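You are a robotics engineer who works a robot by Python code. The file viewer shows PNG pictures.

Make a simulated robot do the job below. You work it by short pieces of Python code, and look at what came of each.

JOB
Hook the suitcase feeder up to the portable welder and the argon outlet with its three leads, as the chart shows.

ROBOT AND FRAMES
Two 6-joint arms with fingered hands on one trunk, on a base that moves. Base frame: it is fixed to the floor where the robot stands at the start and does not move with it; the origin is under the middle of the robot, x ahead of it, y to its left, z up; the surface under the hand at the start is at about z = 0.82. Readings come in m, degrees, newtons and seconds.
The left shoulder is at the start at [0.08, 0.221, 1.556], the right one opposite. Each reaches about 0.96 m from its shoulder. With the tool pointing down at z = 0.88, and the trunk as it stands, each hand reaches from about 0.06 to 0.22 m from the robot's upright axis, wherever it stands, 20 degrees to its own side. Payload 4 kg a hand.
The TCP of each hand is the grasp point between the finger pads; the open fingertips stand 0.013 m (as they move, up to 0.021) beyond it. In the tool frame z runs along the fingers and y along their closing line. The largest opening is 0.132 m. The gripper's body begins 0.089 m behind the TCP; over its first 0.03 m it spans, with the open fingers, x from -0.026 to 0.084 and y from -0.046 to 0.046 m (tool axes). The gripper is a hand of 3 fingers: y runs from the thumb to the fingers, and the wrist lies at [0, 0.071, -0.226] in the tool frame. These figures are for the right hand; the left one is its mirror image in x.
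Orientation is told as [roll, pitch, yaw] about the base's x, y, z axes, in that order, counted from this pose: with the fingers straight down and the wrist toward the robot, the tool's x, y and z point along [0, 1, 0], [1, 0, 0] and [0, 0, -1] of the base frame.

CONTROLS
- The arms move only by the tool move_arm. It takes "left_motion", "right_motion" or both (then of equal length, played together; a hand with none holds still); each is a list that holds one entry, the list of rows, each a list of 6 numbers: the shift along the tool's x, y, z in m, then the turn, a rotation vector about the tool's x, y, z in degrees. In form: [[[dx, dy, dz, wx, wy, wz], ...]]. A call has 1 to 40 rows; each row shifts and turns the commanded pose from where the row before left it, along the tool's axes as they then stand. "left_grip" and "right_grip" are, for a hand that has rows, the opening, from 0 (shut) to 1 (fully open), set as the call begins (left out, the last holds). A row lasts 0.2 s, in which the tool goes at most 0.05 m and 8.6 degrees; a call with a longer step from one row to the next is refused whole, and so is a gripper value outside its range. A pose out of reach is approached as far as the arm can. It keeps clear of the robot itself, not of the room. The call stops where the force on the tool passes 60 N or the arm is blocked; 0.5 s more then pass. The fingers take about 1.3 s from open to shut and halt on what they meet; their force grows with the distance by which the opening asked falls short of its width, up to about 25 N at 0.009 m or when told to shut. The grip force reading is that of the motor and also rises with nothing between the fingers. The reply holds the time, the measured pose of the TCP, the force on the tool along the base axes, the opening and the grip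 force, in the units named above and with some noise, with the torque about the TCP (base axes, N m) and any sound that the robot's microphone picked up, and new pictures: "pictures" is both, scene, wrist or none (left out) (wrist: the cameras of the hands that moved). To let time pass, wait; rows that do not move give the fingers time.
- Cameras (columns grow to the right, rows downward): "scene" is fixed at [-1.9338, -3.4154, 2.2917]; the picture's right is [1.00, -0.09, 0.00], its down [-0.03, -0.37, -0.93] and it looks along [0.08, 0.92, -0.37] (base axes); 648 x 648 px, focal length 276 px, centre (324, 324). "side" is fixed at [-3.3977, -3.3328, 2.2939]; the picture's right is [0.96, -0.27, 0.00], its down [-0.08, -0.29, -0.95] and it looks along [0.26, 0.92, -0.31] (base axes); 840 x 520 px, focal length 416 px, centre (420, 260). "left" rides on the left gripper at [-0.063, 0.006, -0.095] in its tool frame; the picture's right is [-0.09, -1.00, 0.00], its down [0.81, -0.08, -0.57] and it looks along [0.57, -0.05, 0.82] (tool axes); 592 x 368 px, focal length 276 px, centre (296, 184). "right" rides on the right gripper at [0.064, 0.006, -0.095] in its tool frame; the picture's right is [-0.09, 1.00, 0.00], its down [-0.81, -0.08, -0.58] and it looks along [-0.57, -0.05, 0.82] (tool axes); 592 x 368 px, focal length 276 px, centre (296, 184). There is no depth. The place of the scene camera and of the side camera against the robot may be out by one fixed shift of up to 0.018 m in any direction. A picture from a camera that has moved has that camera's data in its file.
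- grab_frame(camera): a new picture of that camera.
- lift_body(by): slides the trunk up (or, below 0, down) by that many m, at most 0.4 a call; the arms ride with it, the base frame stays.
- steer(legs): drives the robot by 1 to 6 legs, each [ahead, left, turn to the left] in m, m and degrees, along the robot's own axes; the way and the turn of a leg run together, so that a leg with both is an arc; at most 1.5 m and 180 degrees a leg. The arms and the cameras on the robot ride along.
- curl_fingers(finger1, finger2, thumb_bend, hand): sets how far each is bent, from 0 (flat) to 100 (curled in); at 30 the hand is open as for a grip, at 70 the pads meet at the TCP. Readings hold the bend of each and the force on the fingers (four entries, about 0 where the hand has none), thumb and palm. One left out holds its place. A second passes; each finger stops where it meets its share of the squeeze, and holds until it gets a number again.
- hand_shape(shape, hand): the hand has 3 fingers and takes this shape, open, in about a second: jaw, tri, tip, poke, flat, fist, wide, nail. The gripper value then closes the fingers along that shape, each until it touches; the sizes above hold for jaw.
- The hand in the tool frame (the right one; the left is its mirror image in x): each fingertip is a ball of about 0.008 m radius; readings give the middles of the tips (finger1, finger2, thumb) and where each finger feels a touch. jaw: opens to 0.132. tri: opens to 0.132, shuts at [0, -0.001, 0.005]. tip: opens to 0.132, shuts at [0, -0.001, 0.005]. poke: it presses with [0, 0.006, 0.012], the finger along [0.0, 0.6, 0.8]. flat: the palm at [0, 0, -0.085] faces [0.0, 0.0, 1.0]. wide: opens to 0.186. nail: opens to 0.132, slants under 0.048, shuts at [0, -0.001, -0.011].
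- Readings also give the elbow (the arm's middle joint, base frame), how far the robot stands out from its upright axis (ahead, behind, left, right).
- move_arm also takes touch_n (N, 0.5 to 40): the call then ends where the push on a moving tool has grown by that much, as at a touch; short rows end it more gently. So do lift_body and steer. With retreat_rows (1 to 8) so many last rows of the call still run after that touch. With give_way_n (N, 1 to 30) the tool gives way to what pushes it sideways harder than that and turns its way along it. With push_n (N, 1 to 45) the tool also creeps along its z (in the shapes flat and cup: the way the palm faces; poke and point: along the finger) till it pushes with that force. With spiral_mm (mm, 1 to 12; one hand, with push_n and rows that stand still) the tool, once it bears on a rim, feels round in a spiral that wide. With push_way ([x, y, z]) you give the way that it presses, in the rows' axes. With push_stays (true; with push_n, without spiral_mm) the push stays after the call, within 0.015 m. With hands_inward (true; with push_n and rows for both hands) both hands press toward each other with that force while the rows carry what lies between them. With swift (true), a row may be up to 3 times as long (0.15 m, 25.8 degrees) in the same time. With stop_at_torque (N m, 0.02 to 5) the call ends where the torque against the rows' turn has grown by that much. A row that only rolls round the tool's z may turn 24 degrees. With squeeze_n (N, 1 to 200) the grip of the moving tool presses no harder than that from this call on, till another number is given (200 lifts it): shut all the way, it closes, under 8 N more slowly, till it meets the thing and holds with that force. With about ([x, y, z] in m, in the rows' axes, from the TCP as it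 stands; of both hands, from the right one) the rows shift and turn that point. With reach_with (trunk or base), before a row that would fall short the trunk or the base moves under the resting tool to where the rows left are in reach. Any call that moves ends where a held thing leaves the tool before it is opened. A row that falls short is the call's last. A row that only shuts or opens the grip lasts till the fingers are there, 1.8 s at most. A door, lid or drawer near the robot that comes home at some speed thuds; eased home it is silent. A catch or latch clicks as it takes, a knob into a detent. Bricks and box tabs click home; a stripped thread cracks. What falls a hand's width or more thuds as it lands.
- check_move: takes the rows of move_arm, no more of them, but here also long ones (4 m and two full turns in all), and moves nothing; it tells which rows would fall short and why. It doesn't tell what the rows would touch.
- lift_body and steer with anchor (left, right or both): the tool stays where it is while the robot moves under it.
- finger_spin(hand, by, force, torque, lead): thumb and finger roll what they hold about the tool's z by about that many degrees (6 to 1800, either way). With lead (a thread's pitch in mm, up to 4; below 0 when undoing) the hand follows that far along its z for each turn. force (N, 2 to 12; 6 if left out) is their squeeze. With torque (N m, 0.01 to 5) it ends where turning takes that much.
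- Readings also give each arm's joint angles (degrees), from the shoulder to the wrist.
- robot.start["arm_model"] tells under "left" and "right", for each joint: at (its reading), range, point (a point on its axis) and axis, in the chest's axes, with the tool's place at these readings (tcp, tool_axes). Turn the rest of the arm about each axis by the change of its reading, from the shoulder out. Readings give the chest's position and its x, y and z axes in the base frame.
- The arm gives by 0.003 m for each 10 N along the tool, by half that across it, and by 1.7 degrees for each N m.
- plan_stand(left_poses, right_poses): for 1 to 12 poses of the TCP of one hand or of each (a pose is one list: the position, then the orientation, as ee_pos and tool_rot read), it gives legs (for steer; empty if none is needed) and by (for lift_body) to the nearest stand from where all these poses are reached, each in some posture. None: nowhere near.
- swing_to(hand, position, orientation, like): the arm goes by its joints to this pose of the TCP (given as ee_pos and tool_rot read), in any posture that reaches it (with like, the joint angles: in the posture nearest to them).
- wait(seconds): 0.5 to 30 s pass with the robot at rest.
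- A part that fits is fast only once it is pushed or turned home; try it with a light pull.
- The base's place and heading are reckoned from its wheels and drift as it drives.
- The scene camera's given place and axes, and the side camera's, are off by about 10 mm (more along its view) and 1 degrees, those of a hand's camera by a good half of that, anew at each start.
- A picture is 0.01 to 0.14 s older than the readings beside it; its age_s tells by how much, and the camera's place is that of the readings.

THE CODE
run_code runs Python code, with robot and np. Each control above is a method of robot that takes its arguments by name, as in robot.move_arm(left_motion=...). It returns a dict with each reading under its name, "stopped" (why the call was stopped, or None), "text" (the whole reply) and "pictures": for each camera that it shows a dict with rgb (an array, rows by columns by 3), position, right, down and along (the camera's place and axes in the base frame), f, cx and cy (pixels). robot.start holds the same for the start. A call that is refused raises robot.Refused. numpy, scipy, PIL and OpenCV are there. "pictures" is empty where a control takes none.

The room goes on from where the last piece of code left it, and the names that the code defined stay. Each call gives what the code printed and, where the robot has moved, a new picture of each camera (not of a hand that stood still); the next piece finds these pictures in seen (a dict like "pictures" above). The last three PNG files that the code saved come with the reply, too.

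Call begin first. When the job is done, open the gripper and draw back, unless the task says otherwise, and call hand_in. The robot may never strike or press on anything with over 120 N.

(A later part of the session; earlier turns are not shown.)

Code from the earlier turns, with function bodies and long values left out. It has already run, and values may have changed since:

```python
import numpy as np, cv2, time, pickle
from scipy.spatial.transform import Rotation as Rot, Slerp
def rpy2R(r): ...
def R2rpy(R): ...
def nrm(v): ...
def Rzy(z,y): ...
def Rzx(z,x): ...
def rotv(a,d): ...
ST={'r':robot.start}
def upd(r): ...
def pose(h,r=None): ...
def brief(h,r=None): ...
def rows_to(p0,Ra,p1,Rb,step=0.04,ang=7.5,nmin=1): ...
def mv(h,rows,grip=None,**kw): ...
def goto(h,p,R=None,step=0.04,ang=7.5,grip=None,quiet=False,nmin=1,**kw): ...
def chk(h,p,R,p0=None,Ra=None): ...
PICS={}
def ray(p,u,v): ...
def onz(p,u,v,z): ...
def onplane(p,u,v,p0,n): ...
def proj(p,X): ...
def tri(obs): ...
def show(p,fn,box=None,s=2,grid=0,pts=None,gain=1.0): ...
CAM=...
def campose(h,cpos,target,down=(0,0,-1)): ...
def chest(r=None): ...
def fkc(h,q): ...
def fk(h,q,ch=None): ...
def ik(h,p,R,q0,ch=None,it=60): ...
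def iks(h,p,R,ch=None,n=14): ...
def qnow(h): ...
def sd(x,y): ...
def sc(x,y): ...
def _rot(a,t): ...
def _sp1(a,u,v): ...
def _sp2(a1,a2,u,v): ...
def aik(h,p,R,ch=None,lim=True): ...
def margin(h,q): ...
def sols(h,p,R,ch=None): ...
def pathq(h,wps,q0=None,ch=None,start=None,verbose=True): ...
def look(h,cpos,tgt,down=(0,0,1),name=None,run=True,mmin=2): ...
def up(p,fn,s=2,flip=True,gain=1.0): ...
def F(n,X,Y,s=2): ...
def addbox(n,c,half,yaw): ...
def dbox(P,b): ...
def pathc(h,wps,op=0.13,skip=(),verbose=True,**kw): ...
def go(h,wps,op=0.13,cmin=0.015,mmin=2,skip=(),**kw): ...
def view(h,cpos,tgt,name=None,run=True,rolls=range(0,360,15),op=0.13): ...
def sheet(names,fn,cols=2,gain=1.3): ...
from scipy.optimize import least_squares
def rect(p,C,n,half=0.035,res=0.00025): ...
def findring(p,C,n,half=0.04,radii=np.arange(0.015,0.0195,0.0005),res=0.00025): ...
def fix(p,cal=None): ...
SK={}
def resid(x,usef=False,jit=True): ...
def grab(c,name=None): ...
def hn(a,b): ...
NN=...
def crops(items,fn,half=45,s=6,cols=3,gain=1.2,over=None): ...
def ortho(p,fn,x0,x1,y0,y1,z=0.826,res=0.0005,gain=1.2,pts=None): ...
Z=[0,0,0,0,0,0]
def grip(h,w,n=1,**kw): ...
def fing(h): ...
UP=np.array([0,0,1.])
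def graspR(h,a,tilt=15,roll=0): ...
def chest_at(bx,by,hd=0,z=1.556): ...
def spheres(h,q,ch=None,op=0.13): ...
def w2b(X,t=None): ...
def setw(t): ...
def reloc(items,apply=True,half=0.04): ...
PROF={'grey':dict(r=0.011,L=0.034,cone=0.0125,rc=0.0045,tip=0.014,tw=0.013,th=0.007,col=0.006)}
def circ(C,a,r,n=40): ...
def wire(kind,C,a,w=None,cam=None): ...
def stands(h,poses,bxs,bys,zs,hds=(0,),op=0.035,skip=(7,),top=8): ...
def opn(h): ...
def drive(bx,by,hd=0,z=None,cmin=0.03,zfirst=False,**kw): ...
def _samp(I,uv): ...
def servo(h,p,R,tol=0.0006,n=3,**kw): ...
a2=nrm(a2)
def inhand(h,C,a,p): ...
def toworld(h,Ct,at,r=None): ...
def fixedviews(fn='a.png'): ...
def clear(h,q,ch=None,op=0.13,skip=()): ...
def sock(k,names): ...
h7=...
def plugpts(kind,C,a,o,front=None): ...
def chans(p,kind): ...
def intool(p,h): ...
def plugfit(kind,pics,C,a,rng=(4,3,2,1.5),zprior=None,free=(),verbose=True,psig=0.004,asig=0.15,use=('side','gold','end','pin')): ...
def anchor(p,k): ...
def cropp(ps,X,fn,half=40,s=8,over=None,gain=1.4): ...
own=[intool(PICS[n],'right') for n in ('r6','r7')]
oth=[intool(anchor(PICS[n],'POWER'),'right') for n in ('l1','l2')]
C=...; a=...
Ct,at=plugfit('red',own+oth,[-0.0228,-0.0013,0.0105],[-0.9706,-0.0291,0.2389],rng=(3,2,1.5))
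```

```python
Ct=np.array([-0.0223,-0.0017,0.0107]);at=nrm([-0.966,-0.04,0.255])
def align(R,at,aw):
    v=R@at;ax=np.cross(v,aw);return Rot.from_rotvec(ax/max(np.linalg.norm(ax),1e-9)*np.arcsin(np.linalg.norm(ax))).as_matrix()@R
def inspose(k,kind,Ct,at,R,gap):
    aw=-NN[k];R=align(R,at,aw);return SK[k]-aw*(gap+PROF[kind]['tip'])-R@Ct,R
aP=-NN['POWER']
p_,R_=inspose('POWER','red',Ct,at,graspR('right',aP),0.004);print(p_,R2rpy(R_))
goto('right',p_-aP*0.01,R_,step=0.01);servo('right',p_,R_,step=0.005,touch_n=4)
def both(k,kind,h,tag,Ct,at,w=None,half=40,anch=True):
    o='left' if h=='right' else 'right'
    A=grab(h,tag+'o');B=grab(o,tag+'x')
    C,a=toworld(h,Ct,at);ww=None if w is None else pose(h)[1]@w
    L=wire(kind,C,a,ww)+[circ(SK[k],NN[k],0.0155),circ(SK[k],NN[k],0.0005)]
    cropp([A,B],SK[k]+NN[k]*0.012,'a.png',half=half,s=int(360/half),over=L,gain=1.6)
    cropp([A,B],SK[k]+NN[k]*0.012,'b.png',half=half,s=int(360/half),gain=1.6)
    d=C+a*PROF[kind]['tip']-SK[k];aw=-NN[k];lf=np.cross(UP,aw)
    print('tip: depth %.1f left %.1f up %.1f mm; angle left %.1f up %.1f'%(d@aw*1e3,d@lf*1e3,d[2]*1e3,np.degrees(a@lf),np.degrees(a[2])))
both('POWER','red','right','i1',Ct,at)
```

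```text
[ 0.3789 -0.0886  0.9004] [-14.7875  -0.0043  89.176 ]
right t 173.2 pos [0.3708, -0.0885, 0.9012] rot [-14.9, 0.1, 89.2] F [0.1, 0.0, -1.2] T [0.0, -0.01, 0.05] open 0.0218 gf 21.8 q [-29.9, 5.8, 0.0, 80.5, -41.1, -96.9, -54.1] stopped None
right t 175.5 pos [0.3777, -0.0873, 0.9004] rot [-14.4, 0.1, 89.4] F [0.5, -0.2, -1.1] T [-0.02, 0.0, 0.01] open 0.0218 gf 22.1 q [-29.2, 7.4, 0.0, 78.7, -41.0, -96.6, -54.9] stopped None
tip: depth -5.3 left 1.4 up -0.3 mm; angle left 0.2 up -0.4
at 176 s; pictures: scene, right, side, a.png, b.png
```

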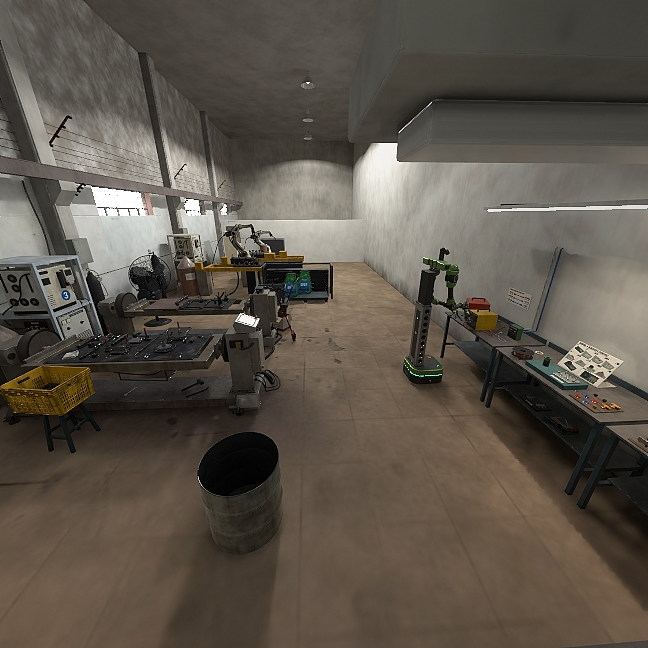

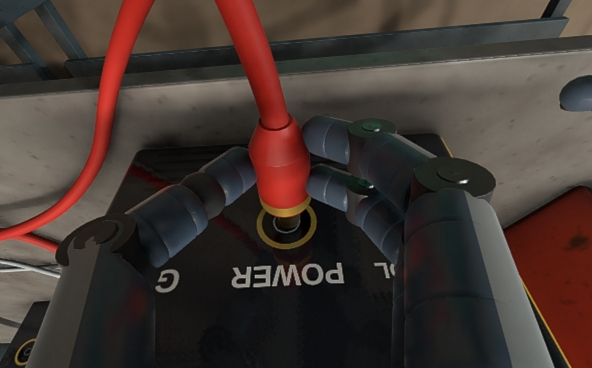

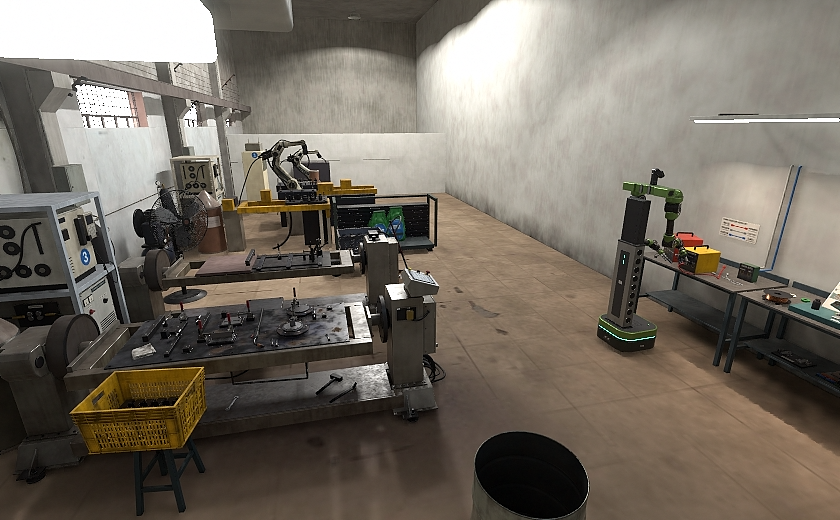

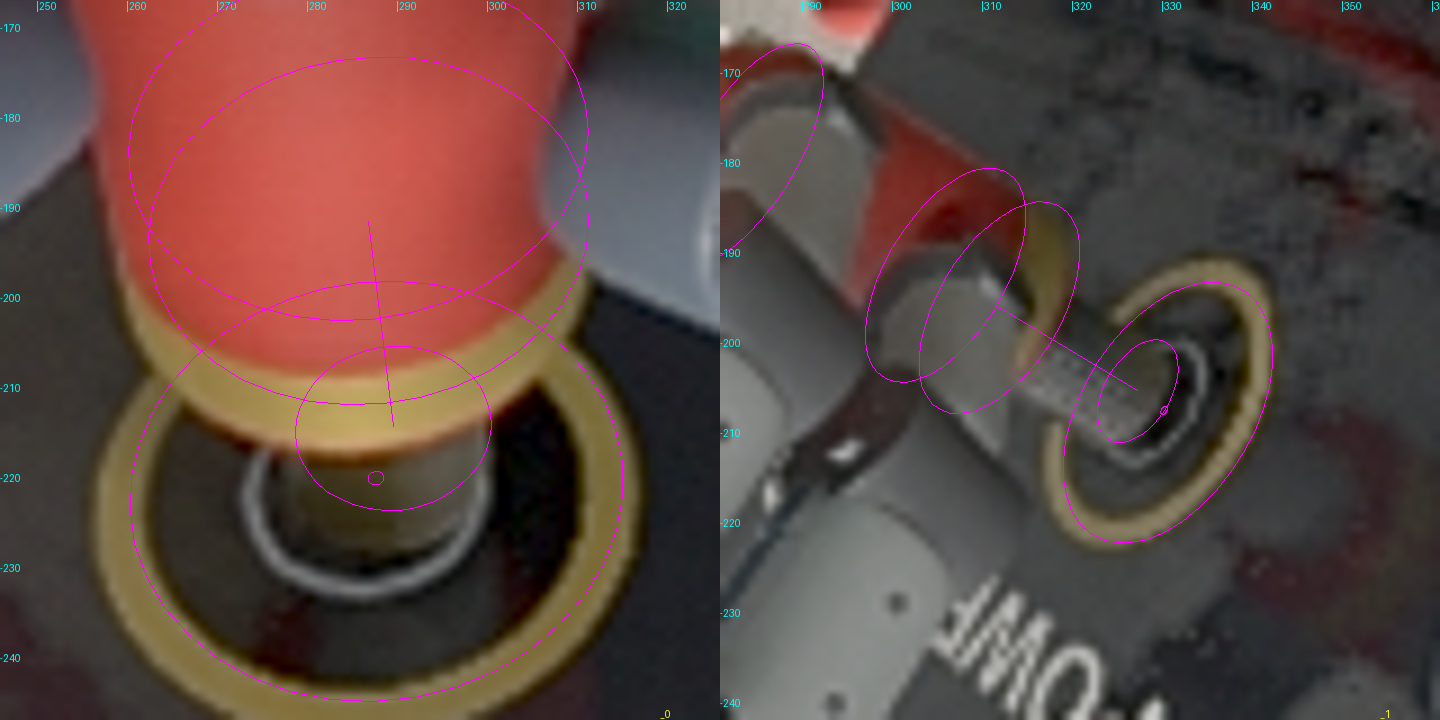

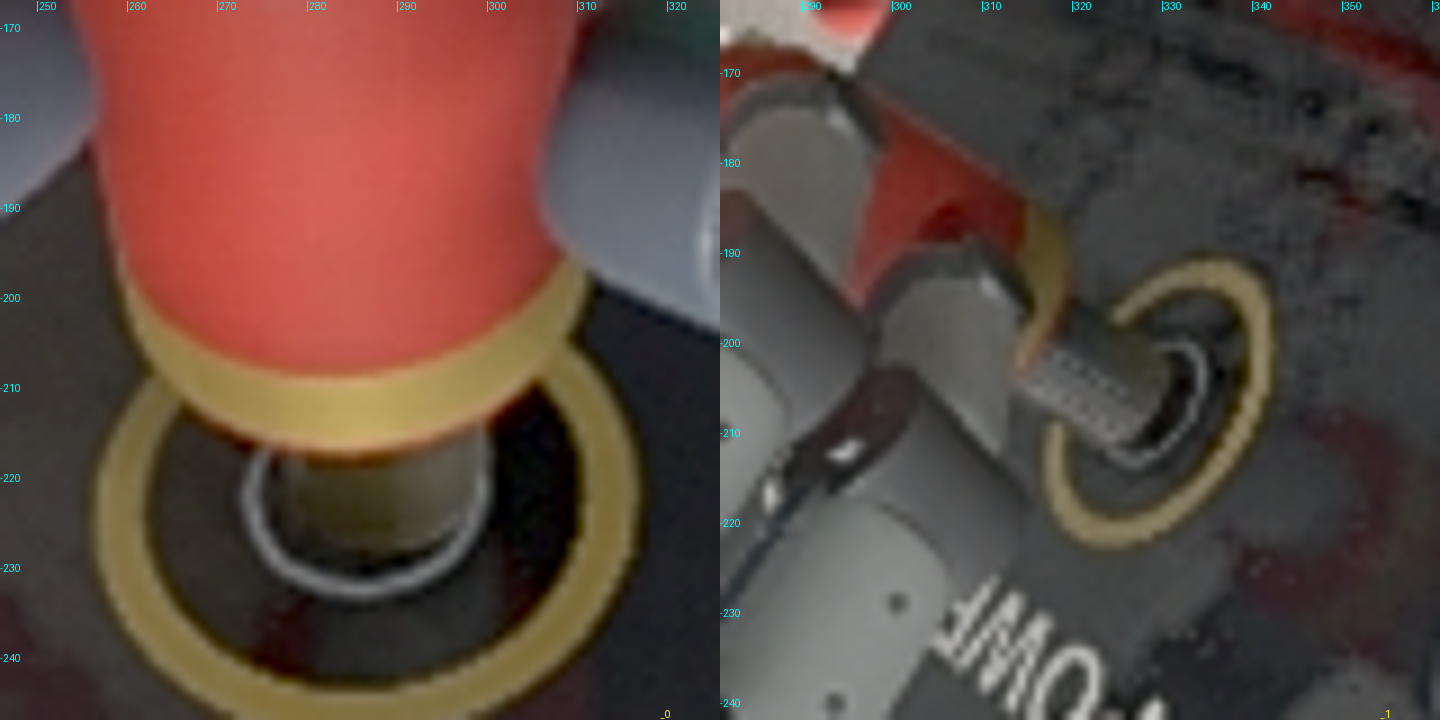

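```python
brief('right')
MS={'left':[],'right':[]}
for i in range(6):
    r=upd(robot.wait(seconds=0.5))
    if i<3: brief('right')
    for h in MS:
        p=robot.grab_frame(camera=h)['pictures'][h];pp,RR=pose(h)
        MS[h].append((RR.T@(p['position']-pp),RR.T@np.array([p['right'],p['down'],p['along']]).T))
MOUNT={}
for h in MS:
    T=np.array([m[0] for m in MS[h]]);Rm=Rot.from_matrix([m[1] for m in MS[h]]);M=Rm.mean()
    MOUNT[h]=(T.mean(0),M.as_matrix());print(h,T.mean(0),T.std(0),np.degrees((M.inv()*Rm).as_rotvec()).std(0));print(M.as_matrix().T)
print(robot.grab_frame(camera='right')['text'],robot.grab_frame(camera='right')['taken'])
```

```text
right t 175.5 pos [0.3777, -0.0873, 0.9004] rot [-14.4, 0.1, 89.4] F [0.5, -0.2, -1.1] T [-0.02, 0.0, 0.01] open 0.0218 gf 22.1 q [-29.2, 7.4, 0.0, 78.7, -41.0, -96.6, -54.9] stopped None
right t 176.0 pos [0.3775, -0.0873, 0.9005] rot [-14.3, 0.1, 89.4] F [1.2, 0.3, 0.0] T [-0.02, -0.04, -0.01] open 0.0218 gf 22.0 q [-29.2, 7.5, 0.0, 78.6, -40.9, -96.7, -54.9] stopped None
right t 176.5 pos [0.3776, -0.0873, 0.9006] rot [-14.3, 0.1, 89.4] F [0.4, -1.4, -1.9] T [-0.02, -0.02, 0.02] open 0.0218 gf 22.3 q [-29.2, 7.5, 0.0, 78.6, -40.9, -96.7, -54.9] stopped None
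right t 177.0 pos [0.3775, -0.0873, 0.9005] rot [-14.3, 0.1, 89.4] F [-0.1, -0.5, -0.4] T [0.0, 0.02, 0.01] open 0.0218 gf 21.5 q [-29.2, 7.5, 0.0, 78.6, -40.9, -96.7, -54.9] stopped None
left [-0.0641  0.0086 -0.0933] [0. 0. 0.] [0.003  0.0007 0.0005]
[[-0.0935 -0.9956  0.0011]
 [ 0.815  -0.0772 -0.5743]
 [ 0.5718 -0.0528  0.8187]]
right [ 0.0621  0.0054 -0.0965] [0. 0. 0.] [0.0007 0.0019 0.0018]
[[-0.0931  0.9957  0.0021]
 [-0.8146 -0.0749 -0.5752]
 [-0.5725 -0.0553  0.818 ]]
taken
at 179 s; pictures: scene, side
```

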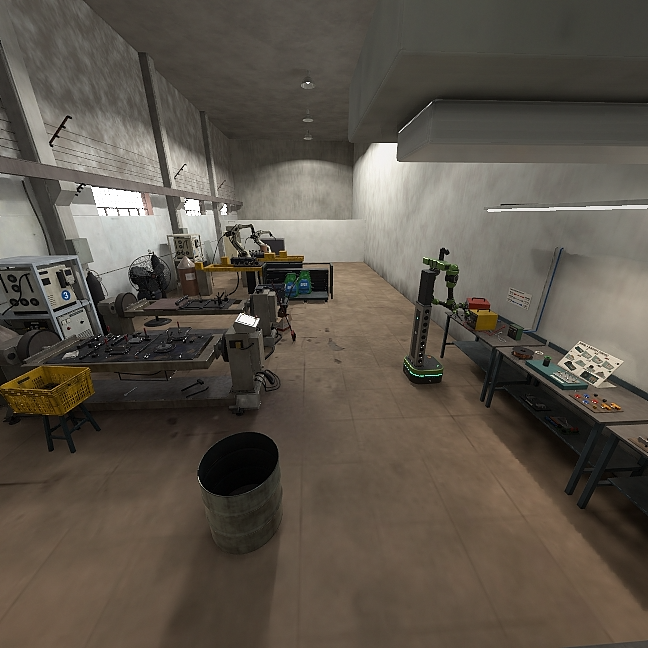

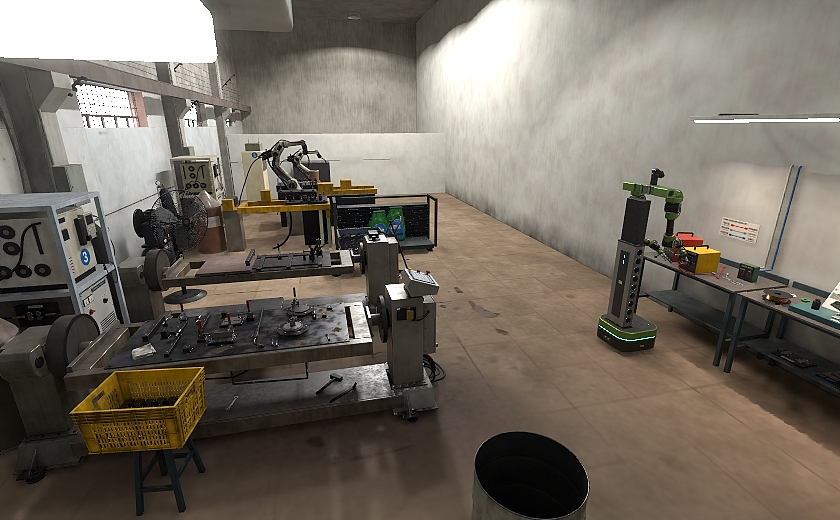

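```python
for h in ('left','right'):
    L=[]
    for n,p in PICS.items():
        if n[0]!='_' and p.get('cam')==h and 'state' in p:
            pp,RR=pose(h,p['state']);o,Rc=p['raw'];L.append((RR.T@(o-pp),RR.T@Rc))
    T=np.array([m[0] for m in L]);Rm=Rot.from_matrix([m[1] for m in L]);M=Rm.mean()
    print(h,len(L),T.mean(0),T.std(0),np.degrees((M.inv()*Rm).as_rotvec()).std(0));MOUNT[h]=(T.mean(0),M.as_matrix())
MOUNT['right']=(np.array([0.0637,0.006,-0.0951]),MOUNT['right'][1])
MOUNT['left']=(np.array([-0.0635,0.006,-0.095]),Rot.from_matrix([MOUNT['left'][1],CAM['left'][1]]).mean().as_matrix())
def toolof(p):
    o,Rc=p['raw'];T,M=MOUNT[p['cam']];U,_,Vt=np.linalg.svd(Rc@M.T);R=U@Vt;return o-R@T,R
def tpose(h): return toolof(grab(h))
def intool(p,h,tp=None):
    pp,RR=tp or toolof(p);q=dict(p)
    q.update(position=RR.T@(p['position']-pp),right=RR.T@p['right'],down=RR.T@p['down'],along=RR.T@p['along'])
    q['caps']=[]
    for t in p['state'][h+'_fingertips']:
        t=np.array(t);sg=np.sign(t[1]);j1=t+[0,sg*0.014,-0.013];j2=np.array([t[0],sg*0.05,-0.04])
        q['caps']+=[(t+(j1-t)*f,0.0098) for f in(0,.5,1)]+[(j1+(j2-j1)*f,0.012) for f in(.33,.66,1)]
    return q
def fine(h,p,R,tol=0.0003,n=4,step=0.005,**kw):
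    for i in range(n):
        pp,RR=tpose(h);e=np.linalg.norm(pp-p);ea=np.degrees(Rot.from_matrix(RR.T@R).magnitude())
        if e<tol and ea<0.25: break
        r=mv(h,rows_to(pp,RR,p,R,step,4)+[Z],**kw)
        if r['stopped']: print(r['stopped']);break
    pp,RR=tpose(h);print('fine err mm',np.round((pp-p)*1e3,2),'deg %.2f'%np.degrees(Rot.from_matrix(RR.T@R).magnitude()),'iters',i)
for n in ('r4','r5','r6','r7','i1o'):
    plugfit('red',[intool(PICS[n],'right')],[-0.0218,-0.0013,0.0095],[-0.9706,-0.0291,0.2389],rng=(4,3,2,1.5))
own=[intool(PICS[n],'right') for n in ('r6','i1o')]
oth=[intool(anchor(PICS[n],'POWER'),'right',toolof(PICS[m])) for n,m in (('l2','r6'),('l3','r7'))]
Ct,at=plugfit('red',own+oth,[-0.0218,-0.0013,0.0095],[-0.9706,-0.0291,0.2389],rng=(4,3,2,1.5))
def both(k,kind,h,tag,Ct,at,w=None,half=40,two=True):
    o='left' if h=='right' else 'right'
    A=grab(h,tag+'o');B=grab(o,tag+'x');pp,RR=toolof(A)
    C,a=pp+RR@Ct,RR@at;ww=None if w is None else RR@w
    L=wire(kind,C,a,ww)+[circ(SK[k],NN[k],0.0155),circ(SK[k],NN[k],0.0005)]
    cropp([A,B],SK[k]+NN[k]*0.012,'a.png',half=half,s=int(360/half),over=L,gain=1.6)
    if two: cropp([A,B],SK[k]+NN[k]*0.012,'b.png',half=half,s=int(360/half),gain=1.6)
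    return tipinfo(k,kind,h,Ct,at,(pp,RR))
def tipinfo(k,kind,h,Ct,at,tp=None):
    pp,RR=tp or tpose(h);C,a=pp+RR@Ct,RR@at
    d=C+a*PROF[kind]['tip']-SK[k];aw=-NN[k];lf=np.cross(UP,aw)
    print('tip: depth %.1f left %.1f up %.1f mm; angle left %.1f up %.1f'%(d@aw*1e3,d@lf*1e3,d[2]*1e3,np.degrees(a@lf),np.degrees(a[2])),'F',ST['r'][h+'_contact_force'],'T',ST['r'][h+'_ft_torque'])
    return d@aw
both('POWER','red','right','i1',Ct,at,two=False)
```

```text
left 5 [-0.0643  0.0082 -0.0938] [0.0004 0.0008 0.001 ] [0.062  0.0191 0.0289]
right 18 [ 0.0638  0.0055 -0.095 ] [0.0011 0.0008 0.0007] [0.0841 0.0436 0.0615]
red C [-0.0242 -0.0013  0.0125] a [-0.9713 -0.0361  0.2349] n [41] med px 0.13 sd mm [0.42 0.12 0.42] deg [0.3 0.4] {}
red C [-0.0179 -0.0016  0.0056] a [-0.9499 -0.0682  0.305 ] n [41] med px 0.41 sd mm [0.5  0.14 0.49] deg [0.3 0.5] {}
red C [-0.0202 -0.0021  0.0082] a [-0.955  -0.0588  0.2908] n [41] med px 0.27 sd mm [0.46 0.12 0.44] deg [0.3 0.4] {}
red C [-0.0178 -0.0012  0.0053] a [-0.9464 -0.0548  0.3184] n [38] med px 0.31 sd mm [0.47 0.13 0.41] deg [0.3 0.4] {}
red C [-0.0213 -0.0023  0.009 ] a [-0.9602 -0.0535  0.274 ] n [39] med px 0.23 sd mm [0.4  0.14 0.4 ] deg [0.3 0.4] {}
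anchor POWER s 3442 px [-1.1 -1. ]
anchor POWER s 3165 px [-1.1 -1. ]
red C [-0.0219 -0.0025  0.0099] a [-0.9617 -0.0548  0.2686] n [38, 38, 32, 29] med px 0.23 sd mm [0.1  0.09 0.09] deg [0.2 0.2] {}
tip: depth -4.9 left -0.6 up 2.1 mm; angle left -0.7 up -1.3 F [0.3, -0.4, -1.5] T [-0.03, -0.01, 0.01]
at 179 s; pictures: a.png
```

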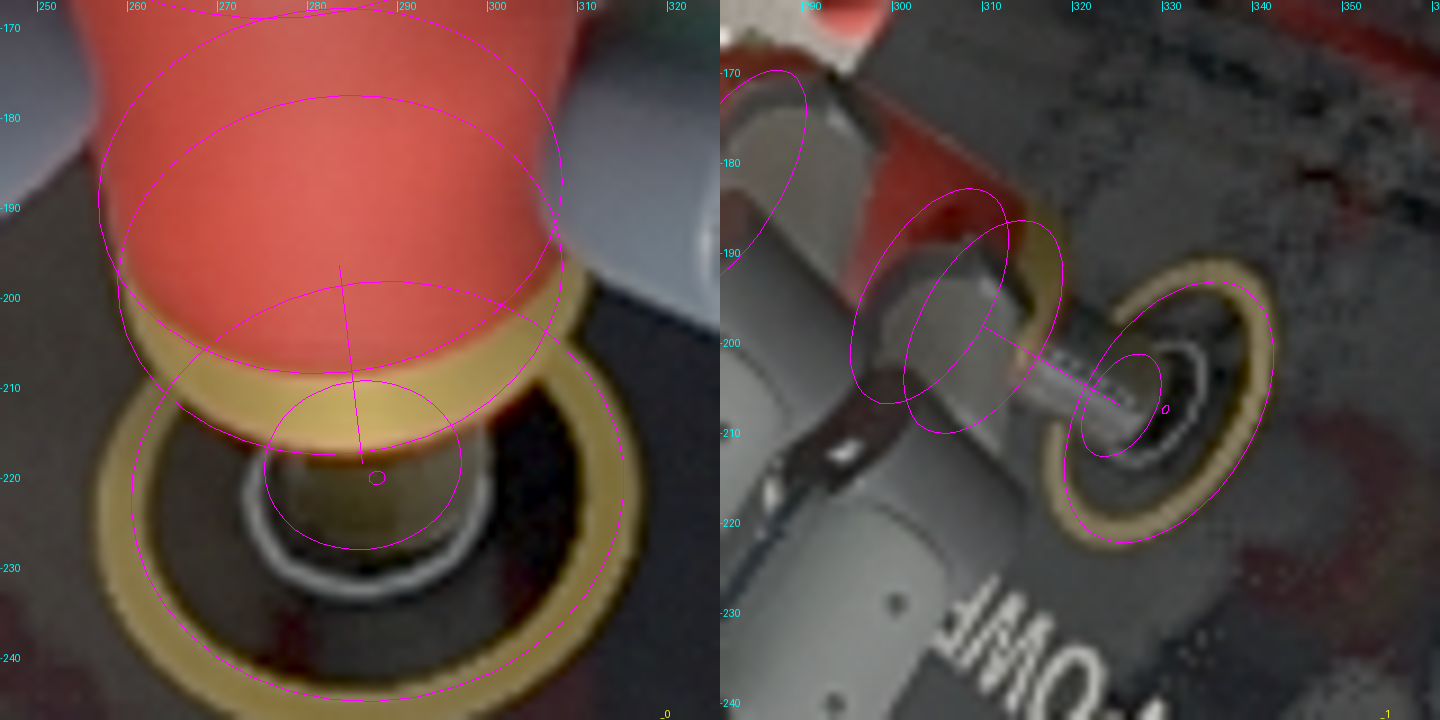

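```python
def nudge(h,d,step=0.003,extra=0,**kw):
    pp,RR=pose(h);return mv(h,rows_to(pp,RR,pp+np.array(d),RR,step)+[Z]*extra,**kw)
def notes():
    r=ST['r'];L=[l for l in r['text'].split('\n') if not l.startswith(('left_','right_','time','trunk','robot x','stands','chest','right joints','left joints'))]
    if L: print(L)
lf=np.cross(UP,aP)
nudge('right',-lf*0.0013-UP*0.0002,extra=1);tipinfo('POWER','red','right',Ct,at)
r=nudge('right',aP*0.013,step=0.001,touch_n=4);notes();fing('right')
both('POWER','red','right','i2',Ct,at,two=False)
```

```text
tip: depth -4.6 left -1.7 up 0.2 mm; angle left -0.8 up -1.2 F [-1.0, -0.6, -1.7] T [-0.01, -0.01, 0.02]
right jaw open 0.0218 bend [65.0, 66.0, 63.0] tips [[0.0124, 0.0161, 0.0034], [-0.012, 0.0157, 0.0041], [-0.0008, -0.0192, 0.0029]] ff [10.7, 8.5, 0.0, 0.0, 21.1, 0.0] gf 22.3
    right_touch [[0.0085, 0.0128, 0.0039], [-0.0114, 0.0102, 0.0052], [0.0005, -0.0134, 0.0036]]
tip: depth 6.4 left -1.1 up -0.0 mm; angle left -0.9 up -1.4 F [-3.1, -1.9, -0.5] T [-0.02, 0.02, -0.09]
at 182 s; pictures: scene, right, side, a.png
```

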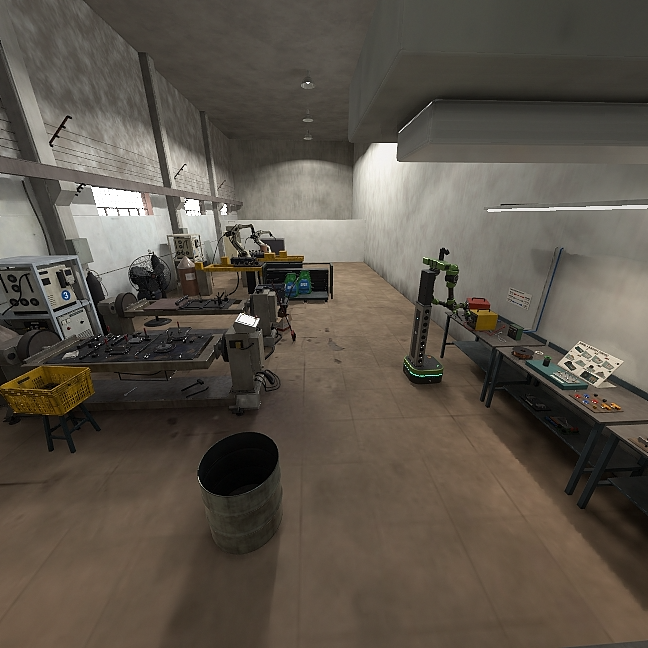

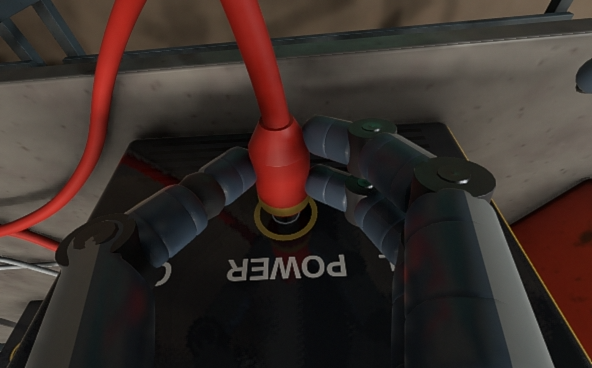

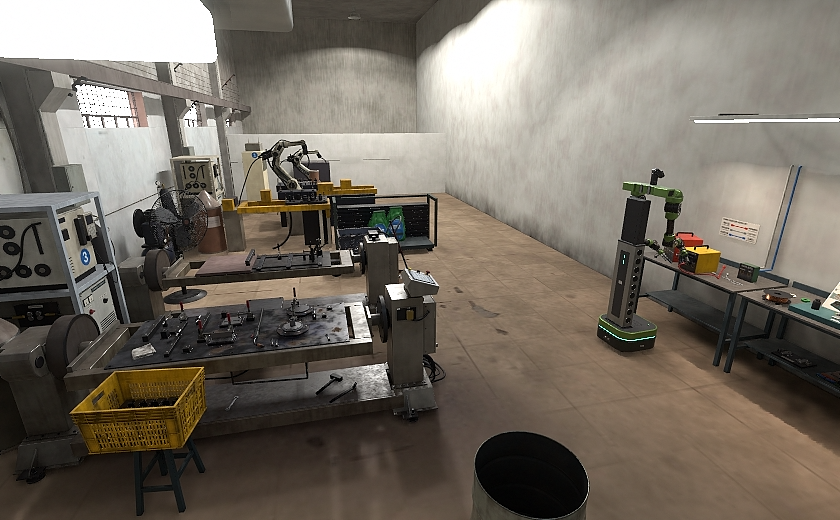

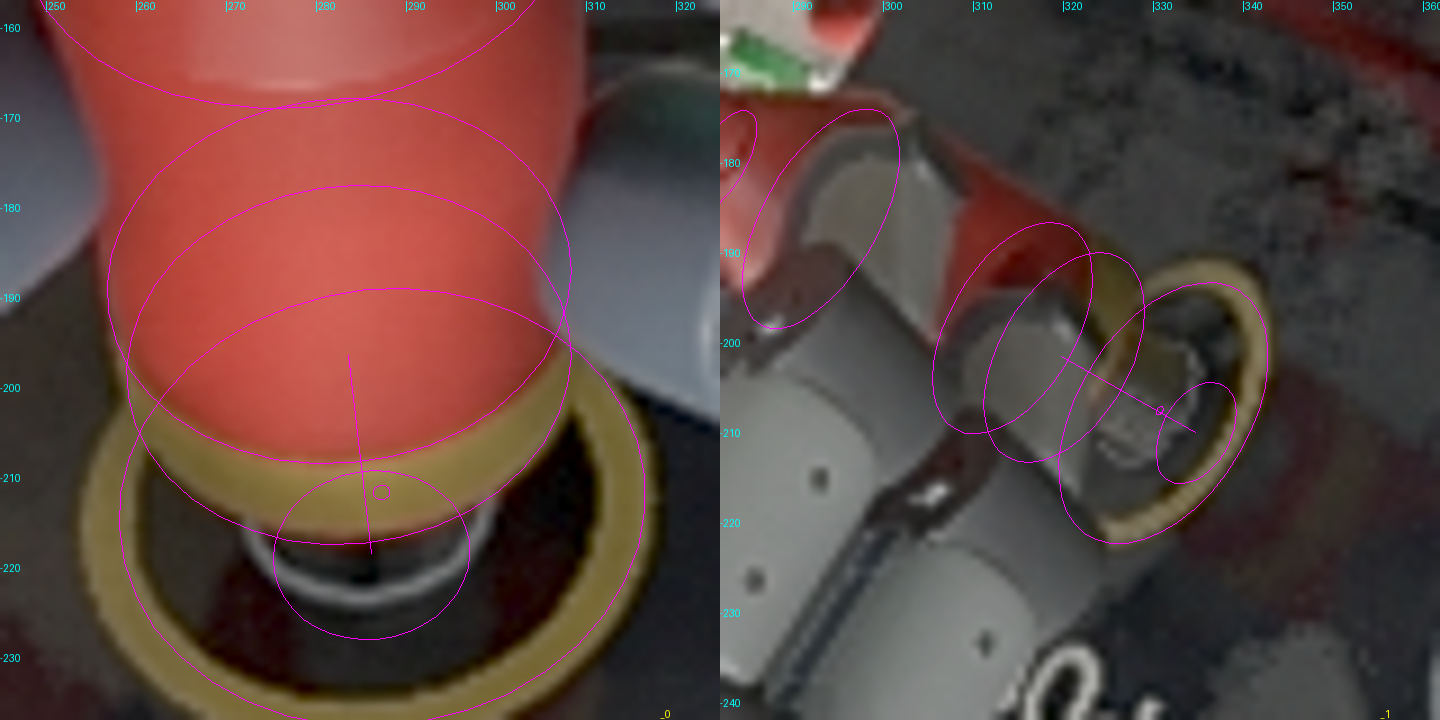

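```python
nudge('right',-lf*0.0005)
for i in range(8):
    r=nudge('right',aP*0.002,step=0.001,extra=2);notes();d=tipinfo('POWER','red','right',Ct,at)
    if -np.array(r['right_contact_force'])@aP>14: break
fing('right')
both('POWER','red','right','i3',Ct,at,two=False)
```

```text
tip: depth 8.4 left -0.8 up -2.2 mm; angle left -0.8 up -1.4 F [-6.4, 0.5, -0.9] T [0.01, 0.0, 0.0]
tip: depth 9.5 left -1.3 up -0.4 mm; angle left -0.7 up -1.4 F [-3.8, 0.1, -0.8] T [-0.02, 0.02, 0.01]
tip: depth 12.4 left -2.3 up 0.6 mm; angle left -0.7 up -1.4 F [-3.9, 0.6, -2.2] T [-0.06, 0.04, 0.02]
tip: depth 14.1 left -0.9 up 1.2 mm; angle left -0.7 up -1.5 F [-8.5, -0.9, -1.0] T [-0.01, 0.04, -0.03]
tip: depth 15.4 left 0.2 up 0.4 mm; angle left -0.9 up -1.6 F [-11.0, -0.8, 0.2] T [-0.02, 0.01, -0.06]
tip: depth 14.5 left -0.5 up 0.1 mm; angle left -0.7 up -1.7 F [-11.5, -0.6, -0.5] T [0.01, 0.05, -0.02]
tip: depth 18.3 left -1.6 up 0.2 mm; angle left -0.6 up -1.7 F [-12.4, 0.7, -0.1] T [-0.04, -0.01, 0.03]
tip: depth 18.5 left -1.8 up 0.0 mm; angle left -0.8 up -1.7 F [-12.3, -1.2, -0.7] T [-0.01, 0.02, -0.07]
right jaw open 0.0221 bend [65.0, 66.0, 63.0] tips [[0.0124, 0.0161, 0.0034], [-0.012, 0.0157, 0.0041], [-0.0008, -0.0192, 0.0029]] ff [12.2, 8.9, 0.1, 0.0, 21.6, 0.0] gf 22.4
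    right_touch [[0.0096, 0.012, 0.0043], [-0.0119, 0.0099, 0.0044], [0.0, -0.0129, 0.0037]]
tip: depth 18.5 left -1.8 up 0.0 mm; angle left -0.8 up -1.7 F [-12.3, -1.2, -0.7] T [-0.01, 0.02, -0.07]
at 190 s; pictures: scene, right, side, a.png
```

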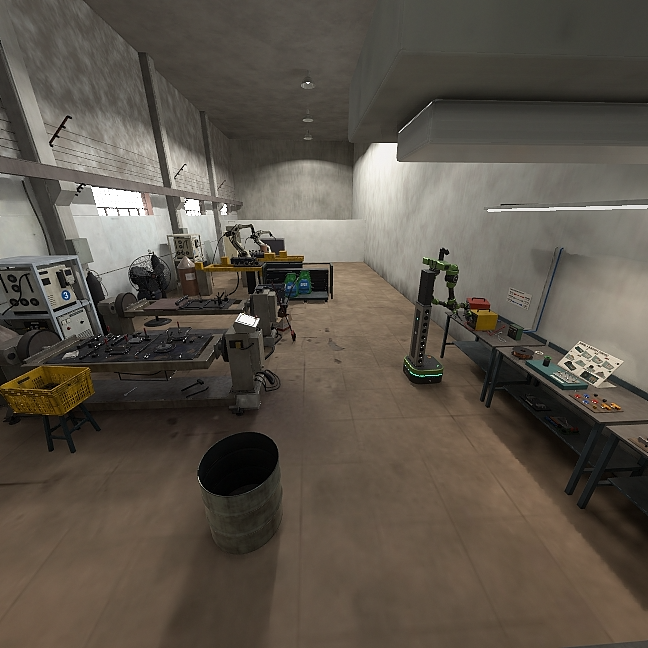

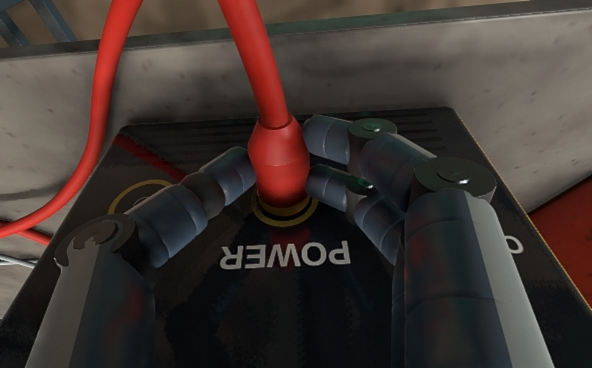

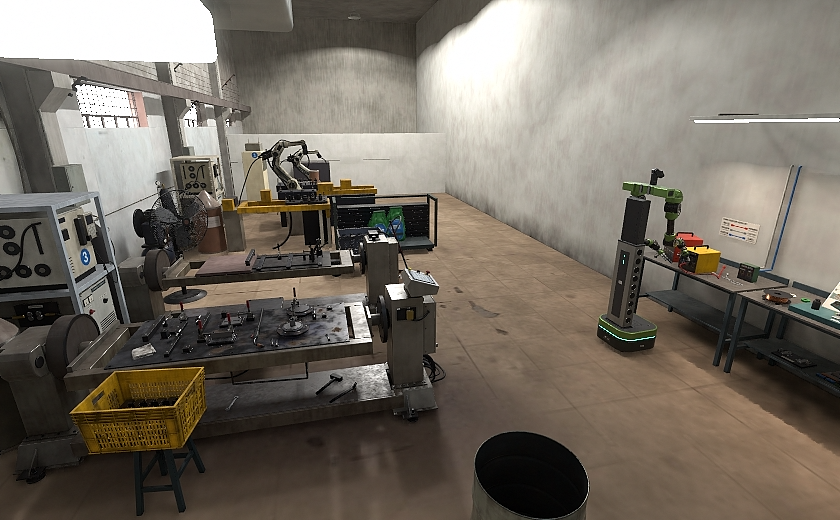

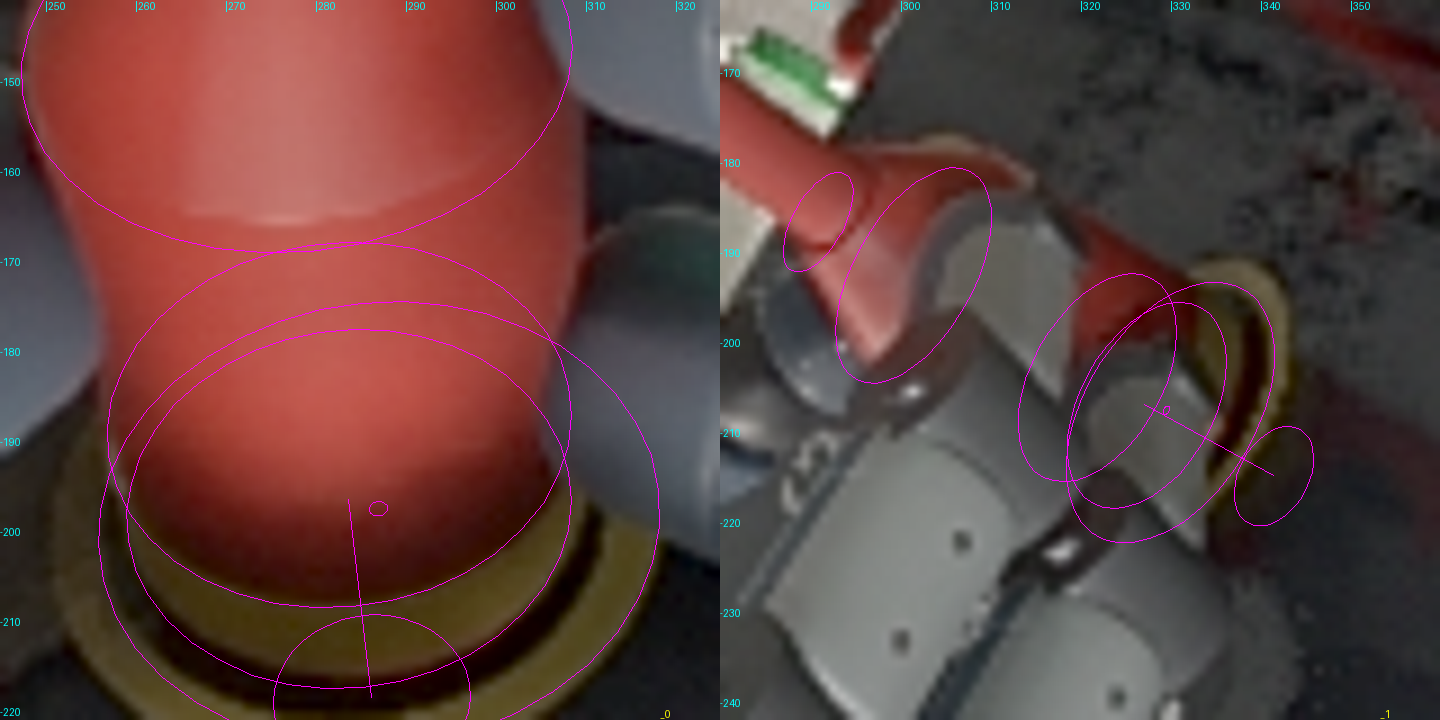

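```python
def shift(A,B,box):
    a=cv2.cvtColor(A['rgb'],cv2.COLOR_RGB2GRAY).astype(np.float32);b=cv2.cvtColor(B['rgb'],cv2.COLOR_RGB2GRAY).astype(np.float32)
    x0,y0,x1,y1=box;m=8;T=a[y0:y1,x0:x1];I=b[y0-m:y1+m,x0-m:x1+m]
    M=cv2.matchTemplate(cv2.resize(I,None,fx=4,fy=4,interpolation=cv2.INTER_CUBIC),cv2.resize(T,None,fx=4,fy=4,interpolation=cv2.INTER_CUBIC),cv2.TM_CCOEFF_NORMED)
    j,i=np.unravel_index(M.argmax(),M.shape);return i/4-m,j/4-m,round(float(M.max()),2)
for n in ('i2x','i3x'):
    print(n,'CONTROL ring',shift(PICS['i1x'],PICS[n],(355,210,405,260)),'feeder corner',shift(PICS['i1x'],PICS[n],(440,145,490,172)),'leg',shift(PICS['i1x'],PICS[n],(310,10,360,60)),'far',shift(PICS['i1x'],PICS[n],(30,20,110,85)))
show(PICS['i3x'],'a.png',(280,150,400,270),7,gain=1.8)
```

```text
i2x CONTROL ring (np.float64(0.5), np.float64(0.0), 0.96) feeder corner (np.float64(0.5), np.float64(0.0), 1.0) leg (np.float64(0.0), np.float64(0.0), 0.98) far (np.float64(0.0), np.float64(0.0), 1.0)
i3x CONTROL ring (np.float64(1.0), np.float64(-0.25), 0.96) feeder corner (np.float64(1.0), np.float64(-0.25), 1.0) leg (np.float64(0.25), np.float64(0.0), 0.98) far (np.float64(0.0), np.float64(0.0), 1.0)
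at 190 s; pictures: a.png
```

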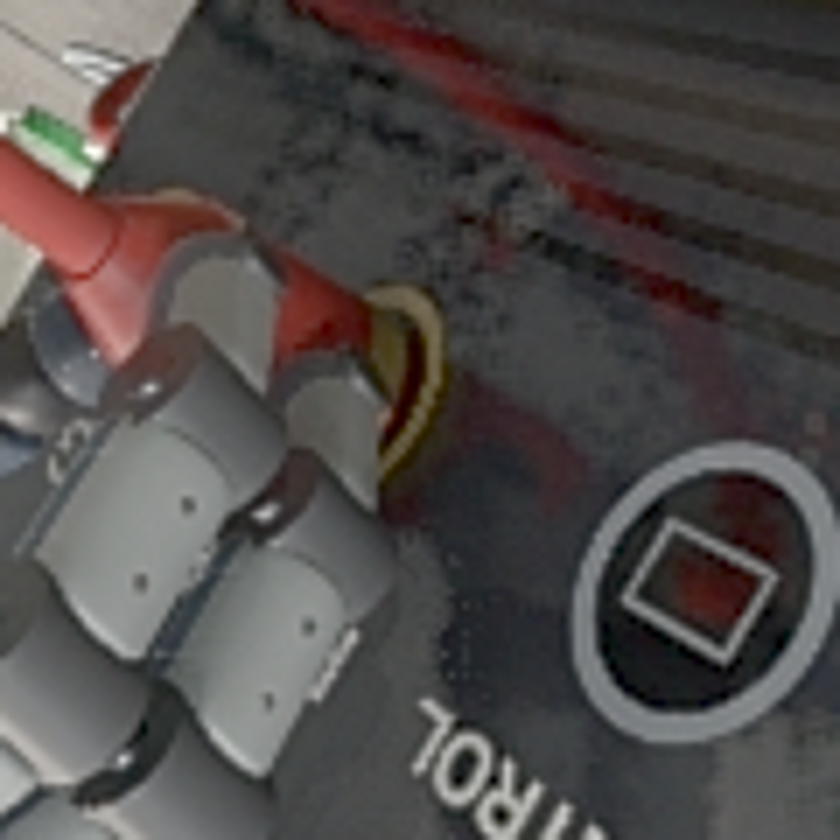

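```python
def Fa(h,a): return -np.array(ST['r'][h+'_contact_force'])@a
for i in range(8):
    r=nudge('right',aP*0.001,step=0.001,extra=3);notes();d=tipinfo('POWER','red','right',Ct,at)
    B=grab('left');print('   box',shift(PICS['i1x'],B,(440,145,490,172)))
    if Fa('right',aP)>20: break
fing('right')
both('POWER','red','right','i4',Ct,at)
```

```text
['heard: snap']
tip: depth 20.4 left -1.8 up 0.4 mm; angle left -0.8 up -1.7 F [-12.4, -1.9, -0.6] T [-0.03, 0.05, -0.05]
   box (np.float64(1.25), np.float64(-0.25), 1.0)
tip: depth 22.4 left -0.8 up -0.4 mm; angle left -0.7 up -1.7 F [-13.2, 0.3, 0.1] T [-0.01, 0.0, 0.01]
   box (np.float64(1.0), np.float64(-0.25), 1.0)
tip: depth 22.5 left -0.9 up -0.4 mm; angle left -0.7 up -1.7 F [-12.8, 0.3, 0.2] T [-0.03, 0.01, 0.0]
   box (np.float64(1.0), np.float64(-0.25), 1.0)
tip: depth 22.5 left -0.8 up -0.3 mm; angle left -0.7 up -1.8 F [-14.0, -0.3, -2.0] T [0.0, 0.02, 0.02]
   box (np.float64(1.0), np.float64(-0.25), 1.0)
tip: depth 22.6 left -0.8 up -0.4 mm; angle left -0.7 up -1.8 F [-14.7, -1.4, -0.6] T [0.02, 0.07, -0.02]
   box (np.float64(1.5), np.float64(-0.25), 1.0)
tip: depth 22.2 left -2.0 up 0.2 mm; angle left -0.8 up -1.8 F [-17.2, -2.2, 0.3] T [-0.03, 0.02, -0.01]
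   box (np.float64(2.0), np.float64(-0.25), 0.99)
tip: depth 22.4 left -2.2 up 0.2 mm; angle left -0.7 up -1.9 F [-19.8, -1.4, 0.3] T [0.02, 0.07, 0.03]
   box (np.float64(2.0), np.float64(-0.25), 0.99)
tip: depth 21.7 left -2.4 up -1.5 mm; angle left -0.7 up -2.1 F [-21.6, -1.6, -0.2] T [-0.02, 0.08, 0.0]
   box (np.float64(2.75), np.float64(-0.25), 0.99)
right jaw open 0.0217 bend [65.0, 66.0, 63.0] tips [[0.0123, 0.0168, 0.0049], [-0.0119, 0.0158, 0.0036], [-0.0008, -0.0192, 0.0029]] ff [11.0, 10.1, 0.0, 0.1, 22.3, 0.1] gf 21.8
    right_touch [[0.0107, 0.0121, 0.0042], [-0.0112, 0.0095, 0.0044], [0.0002, -0.0126, 0.0043]]
tip: depth 21.7 left -2.4 up -1.5 mm; angle left -0.7 up -2.1 F [-21.6, -1.6, -0.2] T [-0.02, 0.08, 0.0]
at 199 s; pictures: scene, side, a.png, b.png
```

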